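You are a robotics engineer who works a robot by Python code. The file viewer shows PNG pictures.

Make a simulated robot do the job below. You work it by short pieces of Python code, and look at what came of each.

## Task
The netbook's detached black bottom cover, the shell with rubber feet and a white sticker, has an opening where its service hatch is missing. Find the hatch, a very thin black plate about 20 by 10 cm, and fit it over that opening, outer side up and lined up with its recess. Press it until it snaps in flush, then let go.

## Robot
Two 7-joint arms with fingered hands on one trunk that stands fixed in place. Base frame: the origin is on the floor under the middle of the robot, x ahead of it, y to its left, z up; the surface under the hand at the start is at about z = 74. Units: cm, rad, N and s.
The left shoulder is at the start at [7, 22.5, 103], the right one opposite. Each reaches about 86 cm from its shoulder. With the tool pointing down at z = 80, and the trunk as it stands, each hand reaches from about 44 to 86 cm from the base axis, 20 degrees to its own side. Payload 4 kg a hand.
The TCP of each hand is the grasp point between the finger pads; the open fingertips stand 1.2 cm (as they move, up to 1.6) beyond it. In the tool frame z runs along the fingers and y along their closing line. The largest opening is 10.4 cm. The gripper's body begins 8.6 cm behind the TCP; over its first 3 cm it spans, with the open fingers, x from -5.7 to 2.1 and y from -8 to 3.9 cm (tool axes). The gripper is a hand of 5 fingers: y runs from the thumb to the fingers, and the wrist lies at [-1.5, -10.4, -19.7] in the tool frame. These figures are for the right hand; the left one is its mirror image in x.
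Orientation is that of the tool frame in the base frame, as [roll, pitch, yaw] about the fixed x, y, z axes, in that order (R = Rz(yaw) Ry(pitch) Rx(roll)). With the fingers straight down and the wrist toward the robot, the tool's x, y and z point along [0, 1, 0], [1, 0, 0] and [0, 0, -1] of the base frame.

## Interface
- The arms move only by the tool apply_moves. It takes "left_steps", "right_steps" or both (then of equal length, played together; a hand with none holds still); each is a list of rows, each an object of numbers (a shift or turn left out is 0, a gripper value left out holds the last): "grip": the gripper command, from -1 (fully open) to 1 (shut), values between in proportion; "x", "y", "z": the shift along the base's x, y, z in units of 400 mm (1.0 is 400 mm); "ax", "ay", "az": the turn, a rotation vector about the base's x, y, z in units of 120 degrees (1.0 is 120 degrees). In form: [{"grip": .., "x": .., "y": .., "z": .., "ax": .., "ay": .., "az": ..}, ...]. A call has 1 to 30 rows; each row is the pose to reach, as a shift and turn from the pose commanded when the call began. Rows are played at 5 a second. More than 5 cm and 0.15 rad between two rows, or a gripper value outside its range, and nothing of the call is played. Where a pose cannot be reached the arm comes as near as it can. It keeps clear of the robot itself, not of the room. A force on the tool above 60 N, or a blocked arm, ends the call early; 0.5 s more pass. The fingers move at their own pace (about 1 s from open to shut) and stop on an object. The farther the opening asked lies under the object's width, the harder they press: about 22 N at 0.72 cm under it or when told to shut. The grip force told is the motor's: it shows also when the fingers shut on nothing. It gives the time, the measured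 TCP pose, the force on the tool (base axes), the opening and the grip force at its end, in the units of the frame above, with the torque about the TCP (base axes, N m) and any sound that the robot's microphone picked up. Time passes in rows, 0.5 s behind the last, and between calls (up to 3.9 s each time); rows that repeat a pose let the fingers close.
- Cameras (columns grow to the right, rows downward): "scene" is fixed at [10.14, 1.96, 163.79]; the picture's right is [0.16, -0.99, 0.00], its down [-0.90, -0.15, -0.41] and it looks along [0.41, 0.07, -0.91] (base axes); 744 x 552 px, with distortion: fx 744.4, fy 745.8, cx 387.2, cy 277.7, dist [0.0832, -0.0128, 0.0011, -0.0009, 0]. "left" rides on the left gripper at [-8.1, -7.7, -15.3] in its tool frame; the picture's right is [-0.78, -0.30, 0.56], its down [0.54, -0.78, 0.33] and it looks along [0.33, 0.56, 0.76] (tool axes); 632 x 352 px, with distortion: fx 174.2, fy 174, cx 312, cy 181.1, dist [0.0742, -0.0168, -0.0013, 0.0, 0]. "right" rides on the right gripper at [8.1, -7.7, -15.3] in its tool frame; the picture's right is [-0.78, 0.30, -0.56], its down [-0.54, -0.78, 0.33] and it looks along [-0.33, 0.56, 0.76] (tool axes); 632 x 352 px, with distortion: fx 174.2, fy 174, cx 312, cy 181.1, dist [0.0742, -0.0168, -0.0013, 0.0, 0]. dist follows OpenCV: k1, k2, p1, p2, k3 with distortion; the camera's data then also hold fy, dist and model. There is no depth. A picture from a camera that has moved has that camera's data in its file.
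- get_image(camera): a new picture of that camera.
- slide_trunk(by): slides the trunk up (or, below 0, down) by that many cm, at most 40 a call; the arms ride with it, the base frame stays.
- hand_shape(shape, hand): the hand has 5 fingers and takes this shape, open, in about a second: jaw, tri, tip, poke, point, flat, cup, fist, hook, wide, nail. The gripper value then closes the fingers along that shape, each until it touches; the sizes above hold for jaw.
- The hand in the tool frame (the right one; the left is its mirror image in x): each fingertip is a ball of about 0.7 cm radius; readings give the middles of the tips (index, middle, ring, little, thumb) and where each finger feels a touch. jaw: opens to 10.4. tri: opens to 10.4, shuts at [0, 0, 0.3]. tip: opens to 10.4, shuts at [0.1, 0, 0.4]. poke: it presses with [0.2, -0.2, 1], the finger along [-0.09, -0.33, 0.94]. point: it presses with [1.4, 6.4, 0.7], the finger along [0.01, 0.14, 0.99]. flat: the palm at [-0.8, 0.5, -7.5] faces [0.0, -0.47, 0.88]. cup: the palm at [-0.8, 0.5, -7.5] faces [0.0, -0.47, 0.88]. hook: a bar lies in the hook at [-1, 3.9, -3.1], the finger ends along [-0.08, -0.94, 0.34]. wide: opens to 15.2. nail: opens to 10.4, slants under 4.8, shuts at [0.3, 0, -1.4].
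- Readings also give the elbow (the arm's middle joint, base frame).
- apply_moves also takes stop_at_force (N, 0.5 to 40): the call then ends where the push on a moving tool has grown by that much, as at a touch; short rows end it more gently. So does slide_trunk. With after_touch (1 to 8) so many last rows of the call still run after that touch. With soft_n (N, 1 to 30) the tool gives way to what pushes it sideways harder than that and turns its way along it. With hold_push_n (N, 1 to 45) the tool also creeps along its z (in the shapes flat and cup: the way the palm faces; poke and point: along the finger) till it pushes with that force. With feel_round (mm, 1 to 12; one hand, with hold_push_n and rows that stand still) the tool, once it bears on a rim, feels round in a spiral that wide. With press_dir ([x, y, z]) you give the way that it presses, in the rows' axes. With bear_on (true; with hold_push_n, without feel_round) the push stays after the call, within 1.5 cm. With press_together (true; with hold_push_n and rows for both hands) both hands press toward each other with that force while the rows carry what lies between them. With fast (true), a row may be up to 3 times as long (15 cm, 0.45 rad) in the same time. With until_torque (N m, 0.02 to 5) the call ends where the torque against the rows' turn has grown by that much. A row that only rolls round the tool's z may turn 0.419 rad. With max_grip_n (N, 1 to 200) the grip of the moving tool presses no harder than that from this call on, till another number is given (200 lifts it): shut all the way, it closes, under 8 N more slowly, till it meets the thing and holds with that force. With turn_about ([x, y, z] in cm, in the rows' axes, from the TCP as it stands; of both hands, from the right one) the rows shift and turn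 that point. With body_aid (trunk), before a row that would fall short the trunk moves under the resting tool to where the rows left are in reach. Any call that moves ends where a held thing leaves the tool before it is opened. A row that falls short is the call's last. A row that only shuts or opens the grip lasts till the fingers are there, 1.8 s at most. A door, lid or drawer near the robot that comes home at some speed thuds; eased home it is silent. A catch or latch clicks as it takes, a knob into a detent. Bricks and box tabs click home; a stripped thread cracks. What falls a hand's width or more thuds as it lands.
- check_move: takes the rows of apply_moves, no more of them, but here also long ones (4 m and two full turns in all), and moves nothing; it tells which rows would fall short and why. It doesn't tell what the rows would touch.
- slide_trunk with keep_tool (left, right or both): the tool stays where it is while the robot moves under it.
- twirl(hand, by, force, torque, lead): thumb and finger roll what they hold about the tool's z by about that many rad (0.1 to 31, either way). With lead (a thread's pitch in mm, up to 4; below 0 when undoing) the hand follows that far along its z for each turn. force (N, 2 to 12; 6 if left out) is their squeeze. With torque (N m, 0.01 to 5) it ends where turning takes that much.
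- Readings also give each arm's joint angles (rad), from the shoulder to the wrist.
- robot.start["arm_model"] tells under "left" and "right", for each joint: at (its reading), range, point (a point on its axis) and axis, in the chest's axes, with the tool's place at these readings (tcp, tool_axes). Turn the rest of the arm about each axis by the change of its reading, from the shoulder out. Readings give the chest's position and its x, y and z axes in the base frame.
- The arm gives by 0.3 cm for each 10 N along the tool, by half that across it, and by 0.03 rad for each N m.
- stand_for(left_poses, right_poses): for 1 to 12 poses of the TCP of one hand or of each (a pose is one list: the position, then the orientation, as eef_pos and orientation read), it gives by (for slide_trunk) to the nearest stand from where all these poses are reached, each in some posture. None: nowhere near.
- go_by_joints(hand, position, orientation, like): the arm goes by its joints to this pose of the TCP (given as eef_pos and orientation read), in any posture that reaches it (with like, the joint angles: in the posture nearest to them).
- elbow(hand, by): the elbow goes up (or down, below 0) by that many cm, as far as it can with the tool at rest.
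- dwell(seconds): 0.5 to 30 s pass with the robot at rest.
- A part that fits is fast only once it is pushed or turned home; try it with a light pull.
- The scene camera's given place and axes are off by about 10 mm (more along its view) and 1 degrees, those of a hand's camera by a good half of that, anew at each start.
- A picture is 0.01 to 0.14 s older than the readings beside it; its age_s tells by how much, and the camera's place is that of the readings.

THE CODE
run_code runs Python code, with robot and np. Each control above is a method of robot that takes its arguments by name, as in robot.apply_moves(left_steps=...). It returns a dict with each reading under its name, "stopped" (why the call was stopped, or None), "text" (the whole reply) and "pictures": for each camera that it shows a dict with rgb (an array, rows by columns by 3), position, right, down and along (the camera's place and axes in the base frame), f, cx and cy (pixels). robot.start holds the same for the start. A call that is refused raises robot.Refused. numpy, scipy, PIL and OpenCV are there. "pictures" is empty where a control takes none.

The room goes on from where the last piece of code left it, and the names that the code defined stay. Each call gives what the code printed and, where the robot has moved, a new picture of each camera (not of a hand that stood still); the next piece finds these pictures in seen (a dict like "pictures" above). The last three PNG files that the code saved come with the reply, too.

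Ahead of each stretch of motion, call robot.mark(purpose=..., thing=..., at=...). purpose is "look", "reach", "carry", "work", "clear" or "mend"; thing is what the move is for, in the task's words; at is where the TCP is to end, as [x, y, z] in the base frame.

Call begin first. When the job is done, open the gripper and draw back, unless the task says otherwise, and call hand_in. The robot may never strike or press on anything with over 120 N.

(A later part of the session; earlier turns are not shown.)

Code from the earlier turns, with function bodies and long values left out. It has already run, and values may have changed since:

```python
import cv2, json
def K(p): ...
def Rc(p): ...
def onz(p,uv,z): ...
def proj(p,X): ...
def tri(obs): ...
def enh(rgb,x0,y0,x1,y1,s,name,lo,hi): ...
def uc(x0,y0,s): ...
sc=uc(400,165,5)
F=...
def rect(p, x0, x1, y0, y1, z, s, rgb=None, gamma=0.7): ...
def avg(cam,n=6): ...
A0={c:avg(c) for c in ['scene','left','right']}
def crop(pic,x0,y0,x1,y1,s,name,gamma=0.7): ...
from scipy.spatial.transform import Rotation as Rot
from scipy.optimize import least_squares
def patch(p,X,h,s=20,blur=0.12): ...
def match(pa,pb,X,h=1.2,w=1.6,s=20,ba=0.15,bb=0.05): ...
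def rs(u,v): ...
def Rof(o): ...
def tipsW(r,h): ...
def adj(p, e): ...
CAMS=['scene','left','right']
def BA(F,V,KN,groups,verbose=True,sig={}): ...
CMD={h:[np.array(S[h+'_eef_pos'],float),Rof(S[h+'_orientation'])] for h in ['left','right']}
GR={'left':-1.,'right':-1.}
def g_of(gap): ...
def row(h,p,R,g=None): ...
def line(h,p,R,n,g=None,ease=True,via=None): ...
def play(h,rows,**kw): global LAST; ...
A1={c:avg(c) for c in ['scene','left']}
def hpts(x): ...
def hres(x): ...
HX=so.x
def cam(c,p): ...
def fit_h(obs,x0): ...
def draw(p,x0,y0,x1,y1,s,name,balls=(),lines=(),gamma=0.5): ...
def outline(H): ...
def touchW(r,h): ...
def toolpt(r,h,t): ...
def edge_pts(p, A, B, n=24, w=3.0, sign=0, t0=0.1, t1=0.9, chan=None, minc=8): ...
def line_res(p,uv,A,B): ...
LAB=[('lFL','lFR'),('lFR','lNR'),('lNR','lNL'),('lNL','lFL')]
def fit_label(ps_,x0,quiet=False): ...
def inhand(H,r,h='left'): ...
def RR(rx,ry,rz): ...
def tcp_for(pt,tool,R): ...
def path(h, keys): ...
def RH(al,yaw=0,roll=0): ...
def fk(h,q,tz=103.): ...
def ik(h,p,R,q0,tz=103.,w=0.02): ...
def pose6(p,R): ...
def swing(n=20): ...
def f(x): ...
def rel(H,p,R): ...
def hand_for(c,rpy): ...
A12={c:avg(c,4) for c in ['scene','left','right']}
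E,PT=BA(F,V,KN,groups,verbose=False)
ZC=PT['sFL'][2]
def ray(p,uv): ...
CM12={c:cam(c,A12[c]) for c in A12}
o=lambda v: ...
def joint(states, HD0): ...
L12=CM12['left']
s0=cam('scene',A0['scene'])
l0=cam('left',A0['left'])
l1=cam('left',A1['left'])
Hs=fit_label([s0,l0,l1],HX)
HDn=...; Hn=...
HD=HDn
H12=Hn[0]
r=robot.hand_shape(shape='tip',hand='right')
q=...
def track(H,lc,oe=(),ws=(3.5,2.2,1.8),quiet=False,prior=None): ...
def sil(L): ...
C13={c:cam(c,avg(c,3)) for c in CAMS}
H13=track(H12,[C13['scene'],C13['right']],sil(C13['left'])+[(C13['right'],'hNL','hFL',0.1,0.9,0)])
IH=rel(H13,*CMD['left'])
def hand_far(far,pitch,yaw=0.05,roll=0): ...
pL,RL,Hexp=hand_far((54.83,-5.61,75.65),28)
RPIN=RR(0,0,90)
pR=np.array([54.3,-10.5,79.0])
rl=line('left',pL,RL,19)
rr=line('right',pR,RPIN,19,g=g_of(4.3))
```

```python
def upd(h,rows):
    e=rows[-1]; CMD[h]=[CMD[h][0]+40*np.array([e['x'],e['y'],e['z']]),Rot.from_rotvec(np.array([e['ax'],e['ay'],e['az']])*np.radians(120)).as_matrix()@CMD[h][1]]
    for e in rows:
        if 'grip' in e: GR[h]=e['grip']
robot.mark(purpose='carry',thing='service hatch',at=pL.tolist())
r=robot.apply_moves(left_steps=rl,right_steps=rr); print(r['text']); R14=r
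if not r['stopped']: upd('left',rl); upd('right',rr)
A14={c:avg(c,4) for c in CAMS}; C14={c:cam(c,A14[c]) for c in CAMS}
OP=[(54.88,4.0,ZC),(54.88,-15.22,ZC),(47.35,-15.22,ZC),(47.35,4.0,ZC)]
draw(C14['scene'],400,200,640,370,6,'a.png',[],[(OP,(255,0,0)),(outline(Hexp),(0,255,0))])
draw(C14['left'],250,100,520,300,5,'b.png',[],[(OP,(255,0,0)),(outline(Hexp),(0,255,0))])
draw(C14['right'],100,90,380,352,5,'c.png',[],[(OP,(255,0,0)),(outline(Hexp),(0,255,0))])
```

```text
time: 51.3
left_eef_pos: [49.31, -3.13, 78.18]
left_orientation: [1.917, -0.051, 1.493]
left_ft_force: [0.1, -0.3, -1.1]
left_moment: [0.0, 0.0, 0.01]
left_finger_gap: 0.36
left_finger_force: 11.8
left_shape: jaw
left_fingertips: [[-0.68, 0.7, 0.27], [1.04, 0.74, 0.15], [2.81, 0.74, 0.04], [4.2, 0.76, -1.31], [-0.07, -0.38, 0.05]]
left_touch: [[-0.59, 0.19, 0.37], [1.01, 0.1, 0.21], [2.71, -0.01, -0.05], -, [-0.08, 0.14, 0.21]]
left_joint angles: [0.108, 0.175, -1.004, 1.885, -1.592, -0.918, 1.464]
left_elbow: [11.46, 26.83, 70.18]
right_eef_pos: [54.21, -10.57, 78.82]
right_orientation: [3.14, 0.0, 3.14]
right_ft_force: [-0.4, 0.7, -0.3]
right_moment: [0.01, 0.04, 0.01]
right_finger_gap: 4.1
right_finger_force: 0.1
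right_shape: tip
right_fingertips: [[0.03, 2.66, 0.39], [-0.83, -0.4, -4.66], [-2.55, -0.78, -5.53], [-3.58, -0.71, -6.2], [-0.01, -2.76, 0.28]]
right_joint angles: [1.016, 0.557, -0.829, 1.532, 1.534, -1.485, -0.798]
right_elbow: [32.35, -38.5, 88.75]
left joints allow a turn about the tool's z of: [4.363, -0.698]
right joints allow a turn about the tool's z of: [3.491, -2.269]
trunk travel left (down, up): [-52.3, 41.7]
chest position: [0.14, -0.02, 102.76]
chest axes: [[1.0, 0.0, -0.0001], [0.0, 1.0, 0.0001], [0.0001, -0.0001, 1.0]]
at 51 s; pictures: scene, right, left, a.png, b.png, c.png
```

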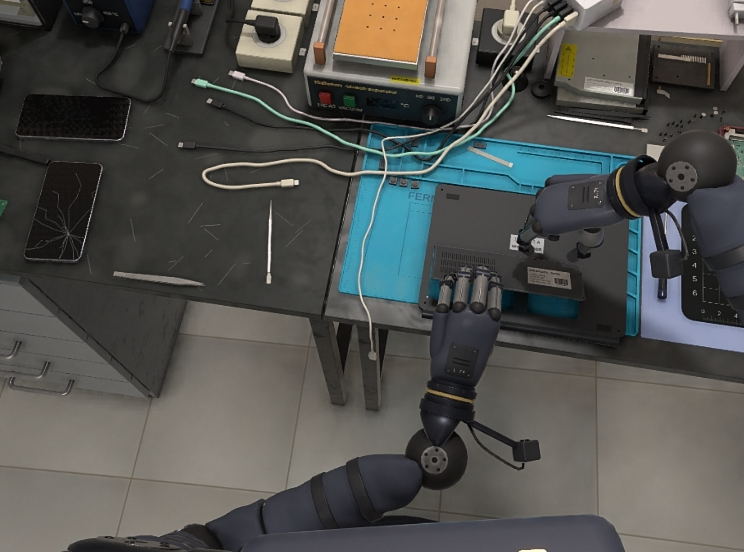

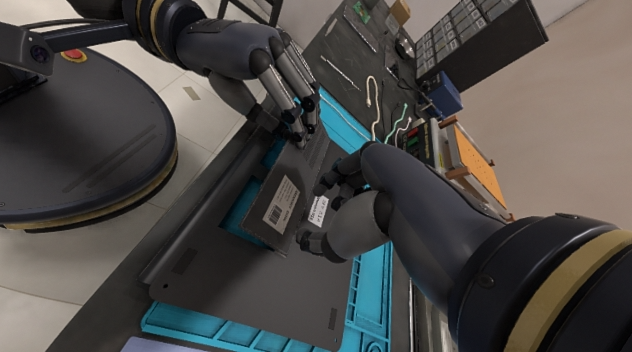

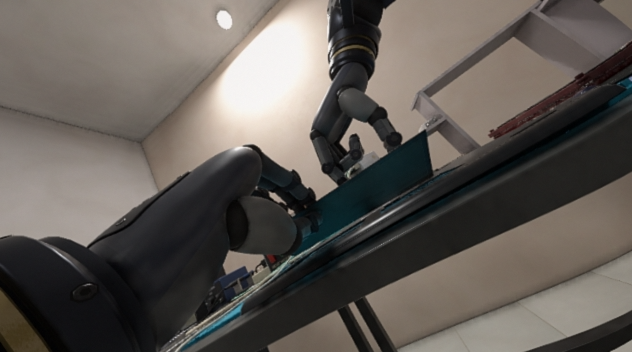

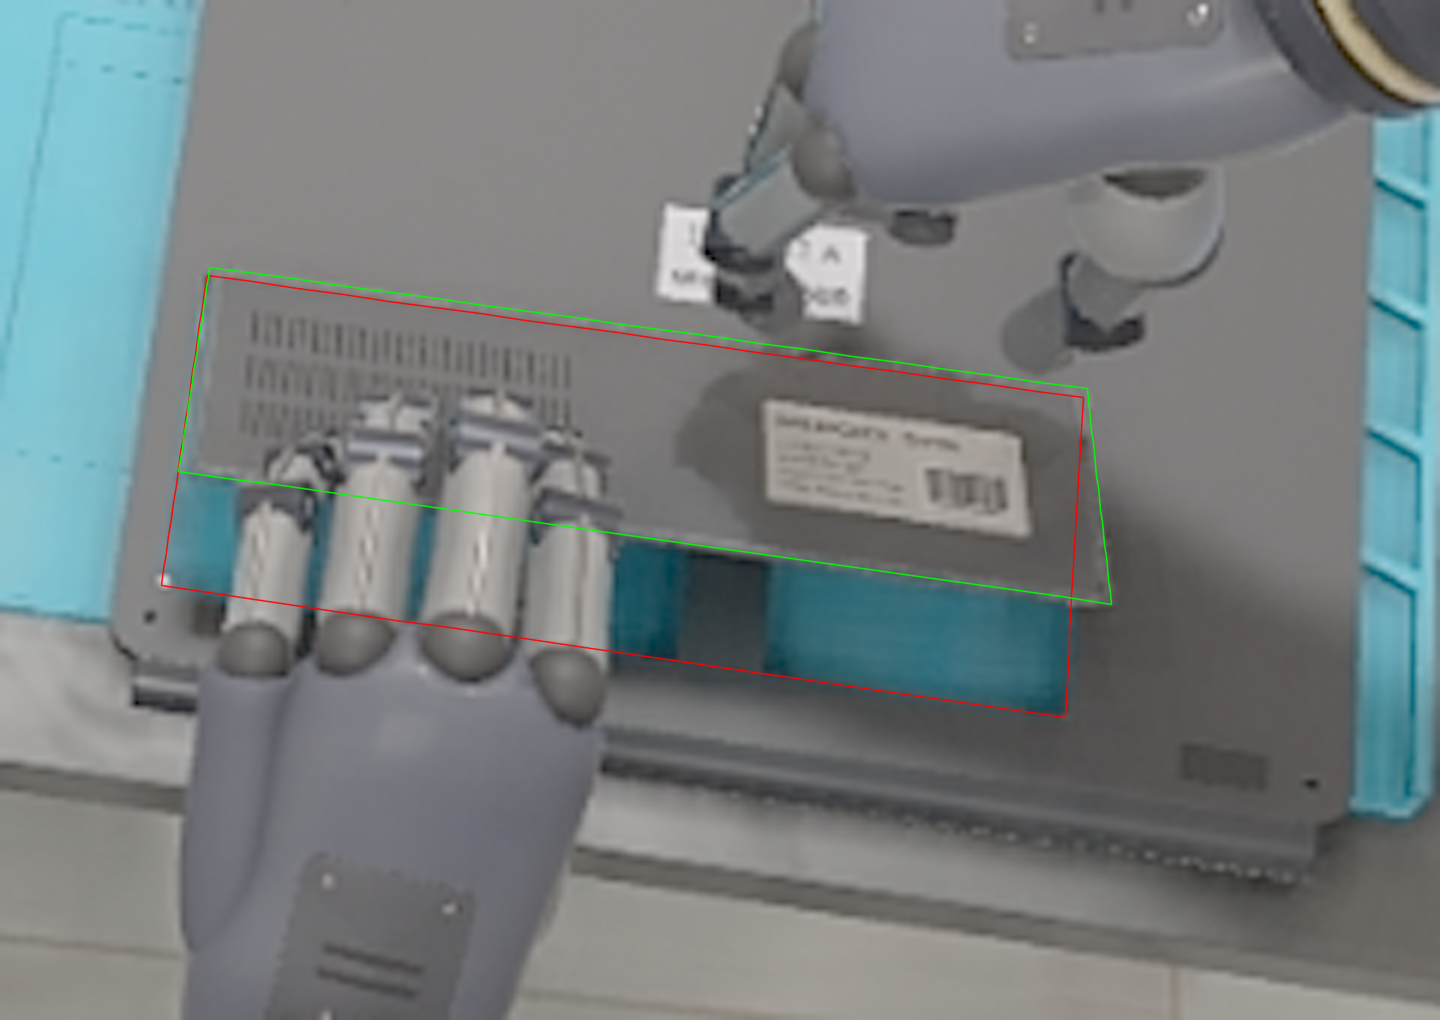

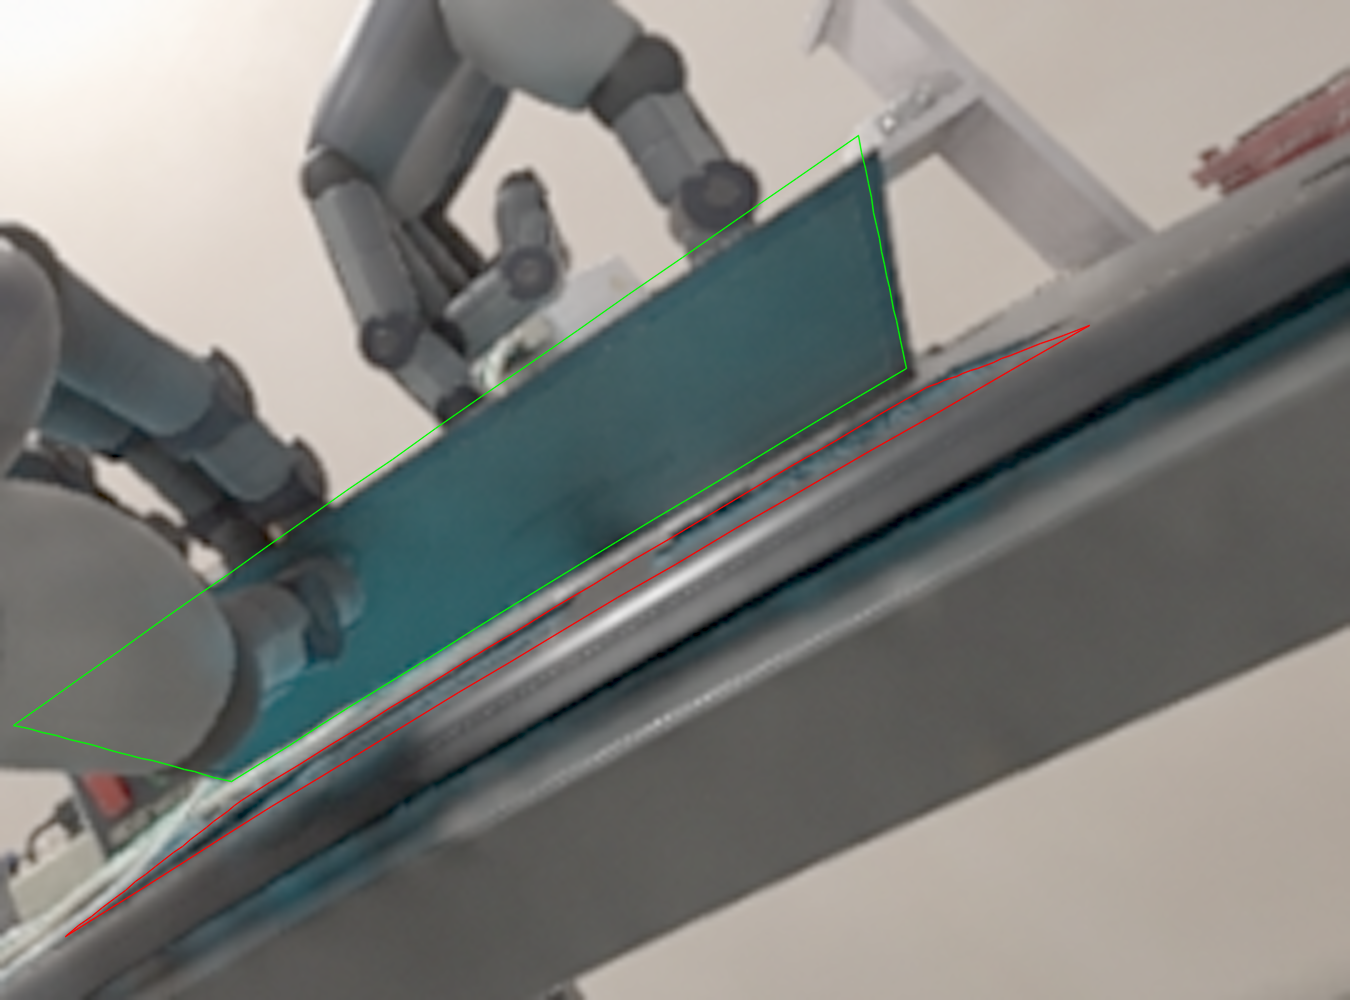

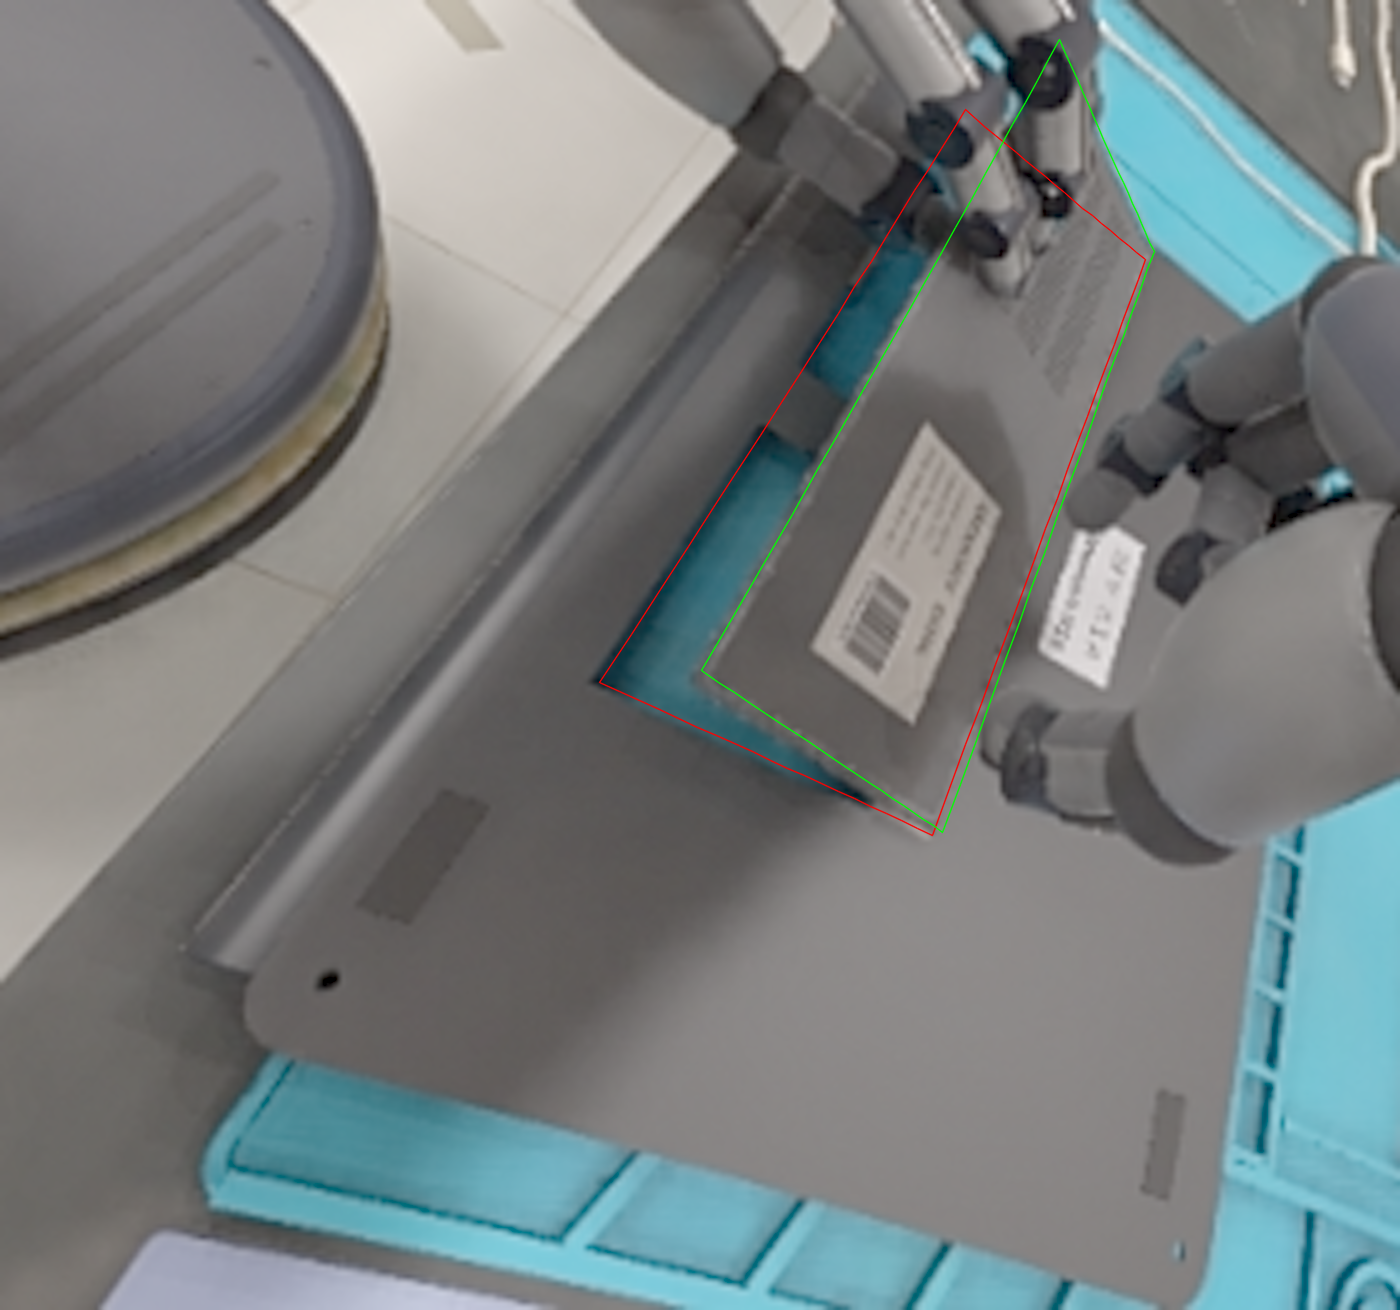

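```python
r5=uc(100,90,5)
def blob(p,X,rad=3):
    u=proj(p,X)[0]; i,j=int(round(u[1])),int(round(u[0])); g=p['rgb'][i-rad-1:i+rad+2,j-rad-1:j+rad+2].mean(2)
    w=np.clip(np.median(g)-g,0,None); w=np.clip(w-0.3*w.max(),0,None); yy,xx=np.mgrid[i-rad-1:i+rad+2,j-rad-1:j+rad+2]
    return np.array([(w*xx).sum(),(w*yy).sum()])/w.sum()
# cover landmarks on its top plane, from the start views
r0=cam('right',A0['right'])
LM={}
for k in ['sFL','sFR','sNL','sNR']:
    a_=onz(s0,[blob(s0,PT[k],2)],ZC)[0]; b_=onz(r0,[blob(r0,PT[k],1 if k=='sFR' else 2)],ZC)[0]; print(k,a_,b_); LM[k]=(a_+b_)/2 if k!='sFR' else a_
def quad(p,Q,sign,z,minc=4,w=2.0):
    # refine a 4-corner patch on the plane z by its edges
    Q=np.array(Q,float)
    for it in range(2):
        Ls=[]
        for i in range(4):
            X=onz(p,edge_pts(p,Q[i],Q[(i+1)%4],n=10,w=w,sign=sign,t0=.25,t1=.75,minc=minc),z); Ls.append(X.mean(0))
        x1,y0,x0,y1=Ls[0][0],Ls[1][1],Ls[2][0],Ls[3][1]; Q=np.array([(x1,y1,z),(x1,y0,z),(x0,y0,z),(x0,y1,z)])
    return Q
STK=[quad(p,[PT[k] for k in ['kFL','kFR','kNR','kNL']],-1,ZC,15) for p in (s0,r0)]; print(STK); STK=np.mean(STK,0)
FNR=np.array([onz(s0,[sc(*u)],ZC)[0] for u in [(984,794),(1057,804),(1056,833),(982,824)]]); FFR=np.array([onz(s0,[sc(*u)],ZC)[0] for u in [(1016,240),(1086,249),(1085,277),(1015,268)]])
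FNR=quad(s0,FNR,1,ZC,1.5); FFR=quad(s0,FFR,1,ZC,3); print(FNR,FFR)
def reg_right(p,extra=(),quiet=False):
    e=np.zeros(6)
    for it in range(2):
        q=adj(p,e); pts=[(LM[k],blob(q,LM[k],3 if k=='sNR' else 2)) for k in ['sNR']]
        ed=[]
        for Q,sg,mc in [(FNR,1,1.2),(FFR,1,2)]:
            ed+=[(Q[i],Q[(i+1)%4],edge_pts(q,Q[i],Q[(i+1)%4],n=5,w=2.5,sign=sg,t0=.25,t1=.75,minc=mc),.4) for i in range(4)]
        for A_,B_,kw in extra: ed.append((np.array(A_),np.array(B_),edge_pts(q,np.array(A_),np.array(B_),n=6,w=2.5,**kw),.3))
        def f(e):
            q=adj(p,e); return np.concatenate([(proj(q,X)[0]-uv)/.2 for X,uv in pts]+[line_res(q,uv,a,b)/s for a,b,uv,s in ed]+[e[:3]/.15,e[3:]/.35])
        so=least_squares(f,e,loss='soft_l1'); e=so.x
    q=adj(p,e)
    if not quiet: print('reg',e,[round(float(np.mean(line_res(q,uv,a,b))),2) if len(uv) else None for a,b,uv,s in ed],[proj(q,X)[0]-uv for X,uv in pts])
    return q
mid=lambda a,b,t0,t1:(a+(b-a)*t0,a+(b-a)*t1)
stk=dict(sign=-1,minc=15); blu=dict(chan=[-1,0,1],minc=3)
EX=[(*mid(STK[0],STK[1],0,1),stk),(*mid(STK[1],STK[2],0,1),stk),(*mid(STK[2],STK[3],0,.7),stk),((47.35,-15,ZC),(47.35,-9.2,ZC),blu),((47.6,-15.22,ZC),(52,-15.22,ZC),blu)]
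Rr=reg_right(C14['right'],EX)
H14=track(Hexp,[C14['scene'],Rr],[(Rr,'hNR','hNL',0.03,0.28,0),(Rr,'hNL','hFL',0.5,0.9,0)])
H14b=track(H14,[C14['scene'],Rr],[(Rr,'hNR','hNL',0.03,0.28,0),(Rr,'hNL','hFL',0.5,0.9,0)]+sil(C14['left']))
draw(Rr,200,120,350,270,9,'a.png',[],[(OP,(255,0,0)),(outline(H14),(0,255,0)),(STK,(255,0,0))])
crop(Rr,200,120,350,270,9,'b.png',0.5)
crop(C14['left'],280,150,480,290,7,'c.png',0.5)
```

```text
sFL [63.59  4.12 75.11] [63.61  4.12 75.11]
sFR [ 63.73 -20.35  75.11] [ 63.72 -20.33  75.11]
sNL [46.56  4.13 75.11] [46.63  4.12 75.11]
sNR [ 46.65 -20.33  75.11] [ 46.53 -20.29  75.11]
[array([[ 58.16,  -5.86,  75.11],
       [ 58.16, -10.3 ,  75.11],
       [ 55.94, -10.3 ,  75.11],
       [ 55.94,  -5.86,  75.11]]), array([[ 58.14,  -5.84,  75.11],
       [ 58.14, -10.31,  75.11],
       [ 55.89, -10.31,  75.11],
       [ 55.89,  -5.84,  75.11]])]
[[ 47.17 -17.63  75.11]
 [ 47.17 -19.45  75.11]
 [ 46.32 -19.45  75.11]
 [ 46.32 -17.63  75.11]] [[ 63.26 -17.8   75.11]
 [ 63.26 -19.67  75.11]
 [ 62.41 -19.67  75.11]
 [ 62.41 -17.8   75.11]]
reg [ 0.23  0.08  0.1   0.   -0.37  0.14] [0.25, 0.19, -0.15, -0.39, -0.07, 0.16, 0.02, 0.16, -0.02, 0.07, 0.01, -0.03, 0.59] [array([-0.45, -0.18])]
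pose [51.63 -5.74 77.24  1.25 28.16  1.14] [('lFL', 14, -0.03), ('lFR', 14, 0.07), ('lNR', 14, -0.08), ('lNL', 14, 0.11), ('lFL', 14, 0.04), ('lFR', 14, -0.01), ('lNR', 14, 0.04), ('lNL', 14, -0.06), ('hNR', 11, 0.16), ('hNL', 14, 0.07)]
{'hFL': array([54.81,  3.89, 75.67]), 'hFR': array([ 55.  , -15.24,  75.31]), 'hNR': array([ 48.44, -15.37,  78.81]), 'hNL': array([48.26,  3.76, 79.18])}
pose [51.61 -5.75 77.27  1.16 28.3   1.16] [('lFL', 14, -0.03), ('lFR', 14, 0.16), ('lNR', 14, -0.12), ('lNL', 14, 0.06), ('lFL', 14, 0.02), ('lFR', 14, -0.08), ('lNR', 14, 0.06), ('lNL', 14, 0.02), ('hNR', 12, 0.22), ('hNL', 14, 0.02), ('hNR', 14, 0.14), ('hFR', 14, -0.21), ('hFL', 14, -0.03)]
{'hFL': array([54.78,  3.88, 75.68]), 'hFR': array([ 54.98, -15.25,  75.34]), 'hNR': array([ 48.44, -15.38,  78.86]), 'hNL': array([48.24,  3.75, 79.2 ])}
at 51 s; pictures: a.png, b.png, c.png
```

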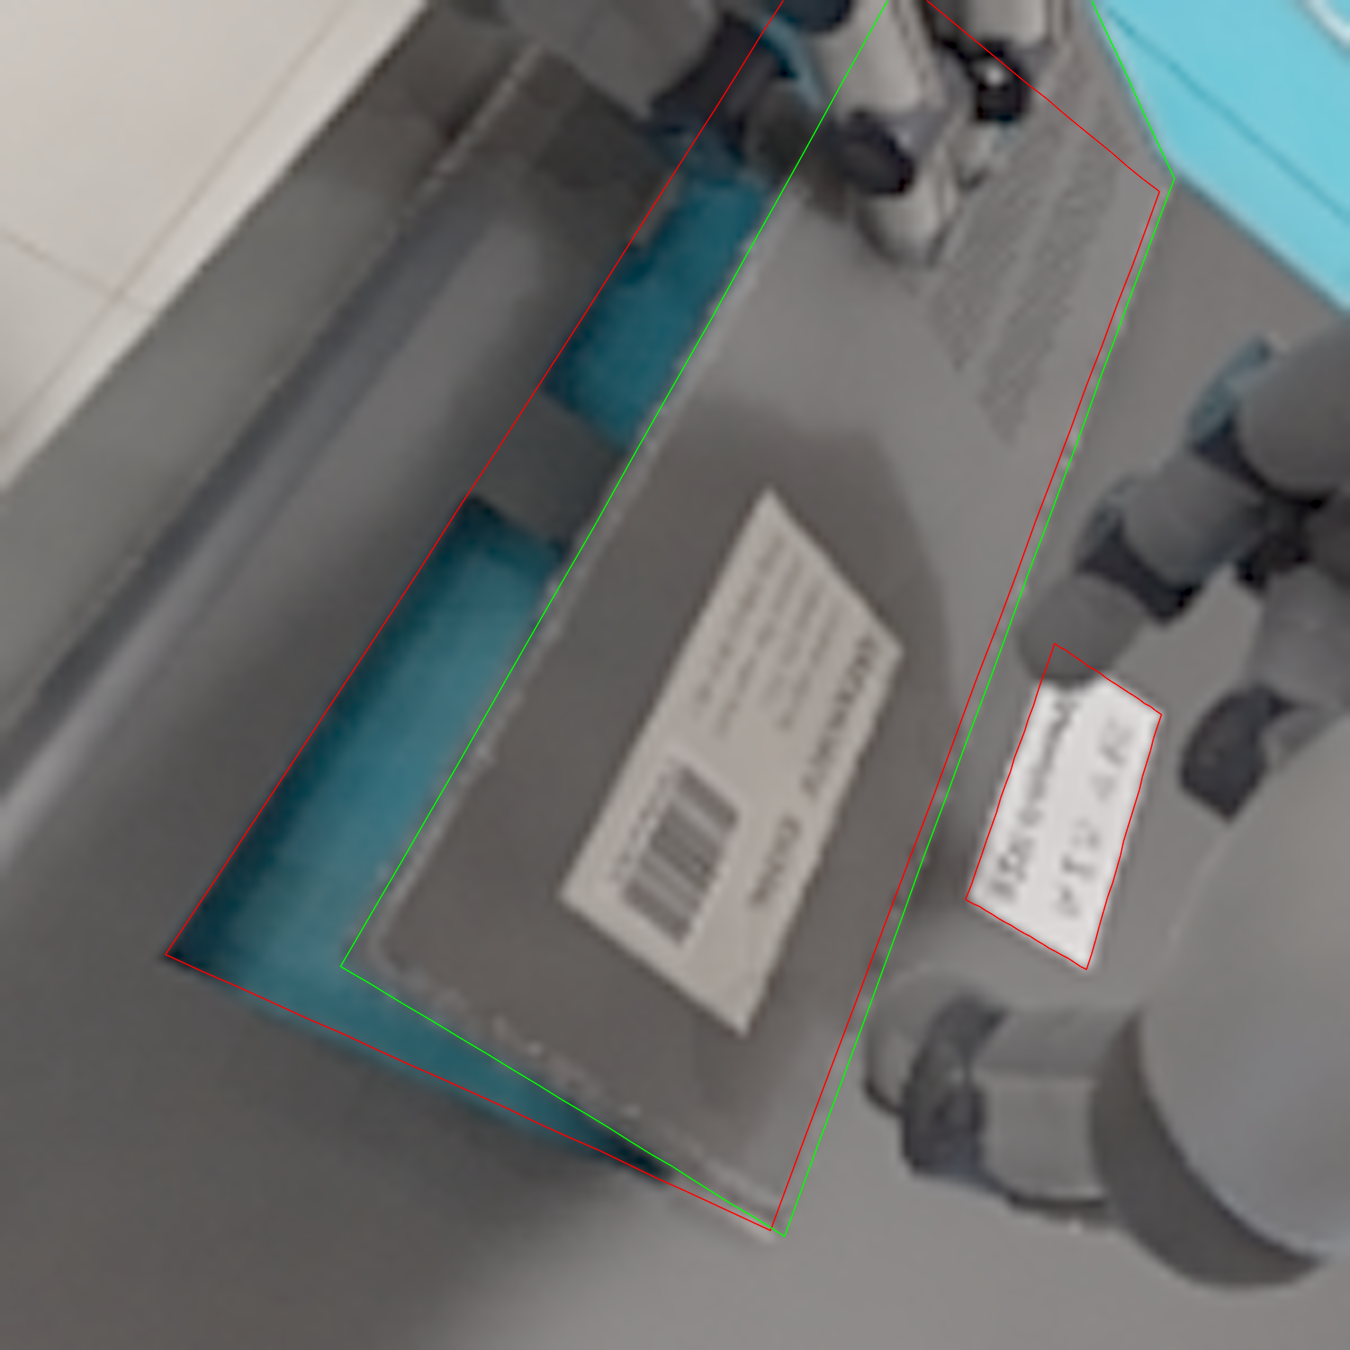

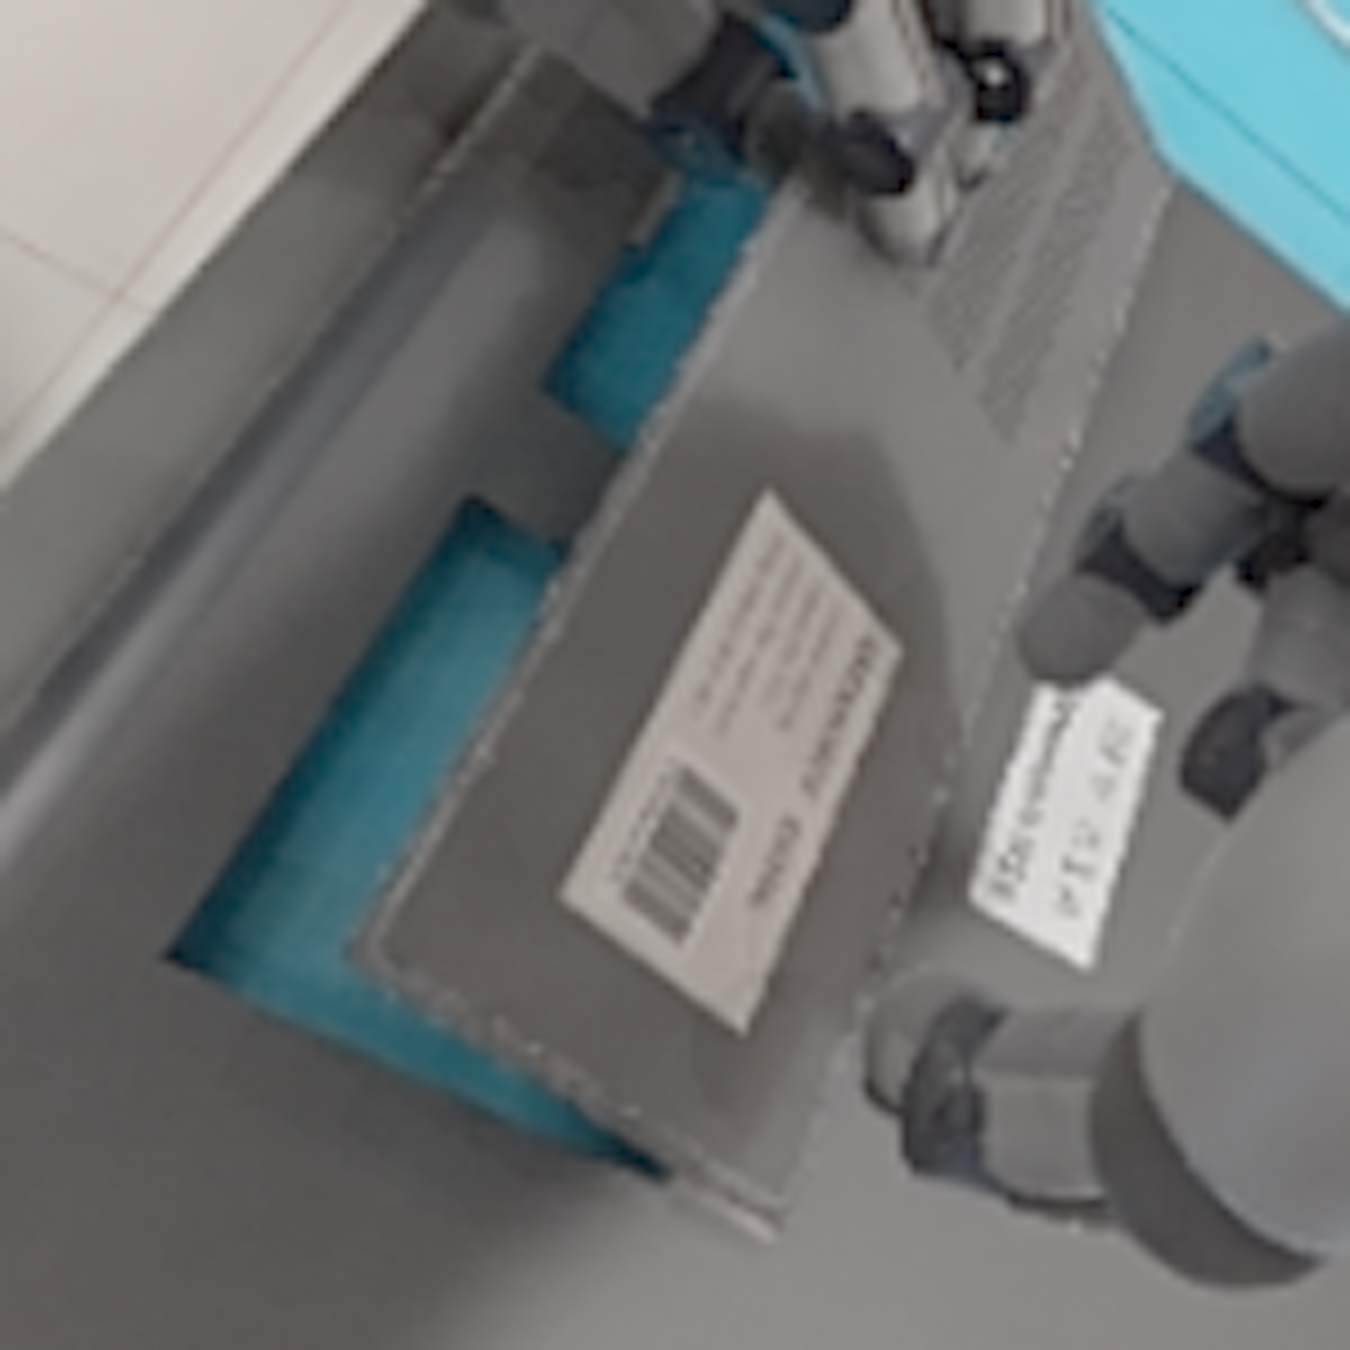

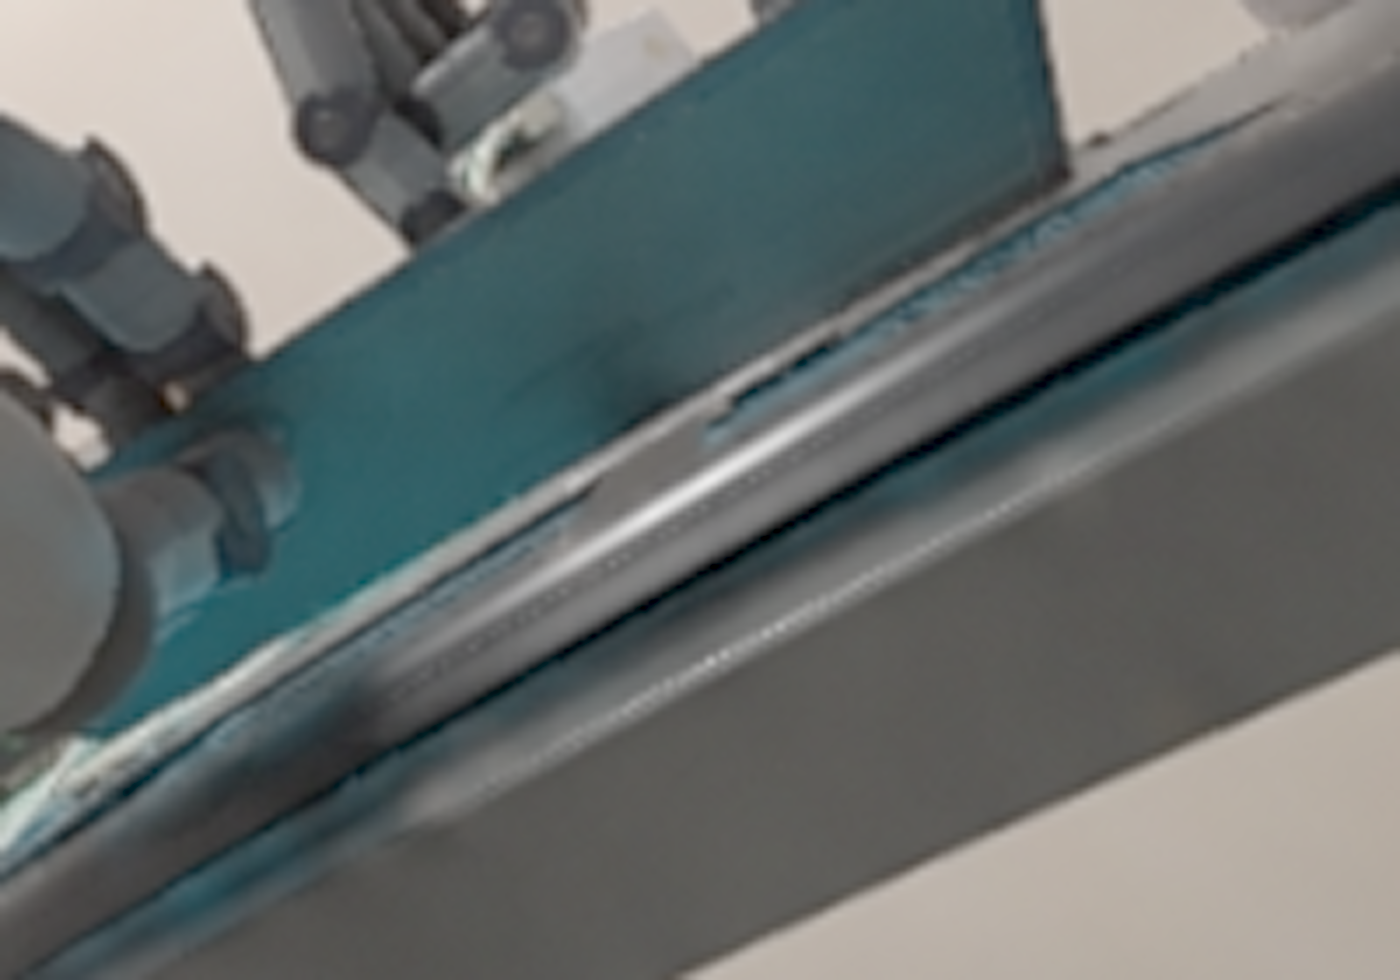

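```python
s14=uc(400,200,6); r9=uc(200,120,9)
print(tipsW(R14,'right')[[0,4]],CMD['right'][0])
print(tri([(C14['scene'],s14(778,303)),(Rr,r9(1070,632))]),tri([(C14['scene'],s14(1037,338)),(Rr,r9(930,1025))]))
H14=(H14+H14b)/2
IH=rel(H14,*CMD['left'])
pL,RL,Hexp=hand_far((54.85,-5.63,75.19),28,yaw=0.1,roll=0.15); print(pL-CMD['left'][0],Rot.from_matrix(RL@CMD['left'][1].T).as_rotvec(degrees=True))
pR=np.array([54.4,-10.55,77.1])
robot.mark(purpose='carry',thing='service hatch',at=pL.tolist())
rl=line('left',pL,RL,6); rr=line('right',pR,RPIN,6)
r=robot.apply_moves(left_steps=rl,right_steps=rr); print(r['text']); R15=r
if not r['stopped']: upd('left',rl); upd('right',rr)
A15={c:avg(c,4) for c in CAMS}; C15={c:cam(c,A15[c]) for c in CAMS}
OP=[(54.88,4.02,ZC),(54.88,-15.3,ZC),(47.35,-15.3,ZC),(47.35,4.02,ZC)]
EX=[(*mid(STK[0],STK[1],0.2,1),stk),(*mid(STK[1],STK[2],0,1),stk),(*mid(STK[2],STK[3],0,.7),stk),((47.35,-15,ZC),(47.35,-9.2,ZC),blu),((47.6,-15.28,ZC),(52,-15.28,ZC),blu)]
Rr=reg_right(C15['right'],EX)
H15=track(Hexp,[C15['scene'],Rr],[(Rr,'hNR','hNL',0.03,0.28,0),(Rr,'hNL','hFL',0.5,0.9,0)]+sil(C15['left']))
draw(Rr,190,110,350,270,8,'a.png',[],[(OP,(255,0,0)),(outline(H15),(0,255,0)),(STK,(255,0,0))])
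draw(C15['scene'],400,200,640,370,6,'b.png',[],[(OP,(255,0,0)),(outline(H15),(0,255,0))])
crop(C15['left'],280,150,480,290,7,'c.png',0.5)
```

```text
[[ 54.18  -7.91  78.43]
 [ 54.22 -13.33  78.54]] [ 54.3 -10.5  79. ]
(array([54.23, -8.04, 78.79]), [array([ 0. , -0.1]), array([-0., -0.])]) (array([ 54.12, -13.41,  78.96]), [array([-0. ,  0.2]), array([0.3, 0.1])])
[-0.03  0.14 -0.38] [-0.91 -0.24 -0.48]
time: 52.9
left_eef_pos: [49.13, -2.96, 77.73]
left_orientation: [1.913, -0.038, 1.488]
left_ft_force: [0.1, 0.2, 0.2]
left_moment: [-0.03, -0.01, -0.03]
left_finger_gap: 0.34
left_finger_force: 12.3
left_shape: jaw
left_fingertips: [[-0.68, 0.7, 0.27], [1.05, 0.72, 0.28], [2.71, 0.6, 0.01], [4.2, 0.76, -1.31], [-0.07, -0.38, 0.05]]
left_touch: [[-0.57, 0.17, 0.28], [1.0, 0.03, 0.24], [2.75, 0.04, -0.15], -, [-0.15, 0.08, 0.22]]
left_joint angles: [0.106, 0.185, -1.005, 1.878, -1.606, -0.923, 1.503]
left_elbow: [11.72, 26.9, 70.11]
right_eef_pos: [54.3, -10.63, 77.04]
right_orientation: [3.14, 0.0, 3.14]
right_ft_force: [-0.8, -0.5, 0.1]
right_moment: [0.03, 0.01, 0.0]
right_finger_gap: 4.1
right_finger_force: 0.0
right_shape: tip
right_fingertips: [[0.03, 2.78, 0.42], [-0.83, -0.4, -4.66], [-2.55, -0.78, -5.53], [-3.58, -0.71, -6.2], [0.02, -2.85, 0.29]]
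right_joint angles: [0.986, 0.557, -0.836, 1.52, 1.52, -1.461, -0.826]
right_elbow: [31.78, -38.38, 88.01]
left joints allow a turn about the tool's z of: [4.363, -0.698]
right joints allow a turn about the tool's z of: [2.094, -2.269]
trunk travel left (down, up): [-52.3, 41.7]
chest position: [0.14, -0.02, 102.76]
chest axes: [[1.0, 0.0, -0.0001], [0.0, 1.0, 0.0001], [0.0001, -0.0001, 1.0]]
reg [ 0.09  0.12  0.11  0.11 -0.26 -0.05] [0.35, 0.1, -0.12, -0.36, -0.1, 0.11, -0.03, 0.09, -0.04, 0.01, -0.0, -0.01, 0.18] [array([-0.34, -0.48])]
pose [51.54 -5.64 76.94 -0.41 27.83 -0.  ] [('lFL', 14, -0.15), ('lFR', 14, 0.03), ('lNR', 14, 0.02), ('lNL', 14, -0.03), ('lFL', 14, 0.01), ('lFR', 14, -0.13), ('lNR', 14, -0.09), ('lNL', 14, 0.0), ('hNR', 12, 0.17), ('hNL', 14, -0.13), ('hNR', 14, 0.21), ('hFR', 14, -0.34), ('hFL', 11, 0.47)]
{'hFL': array([54.8 ,  3.93, 75.15]), 'hFR': array([ 54.86, -15.2 ,  75.27]), 'hNR': array([ 48.29, -15.2 ,  78.74]), 'hNL': array([48.22,  3.93, 78.62])}
at 53 s; pictures: scene, right, left, a.png, b.png, c.png
```

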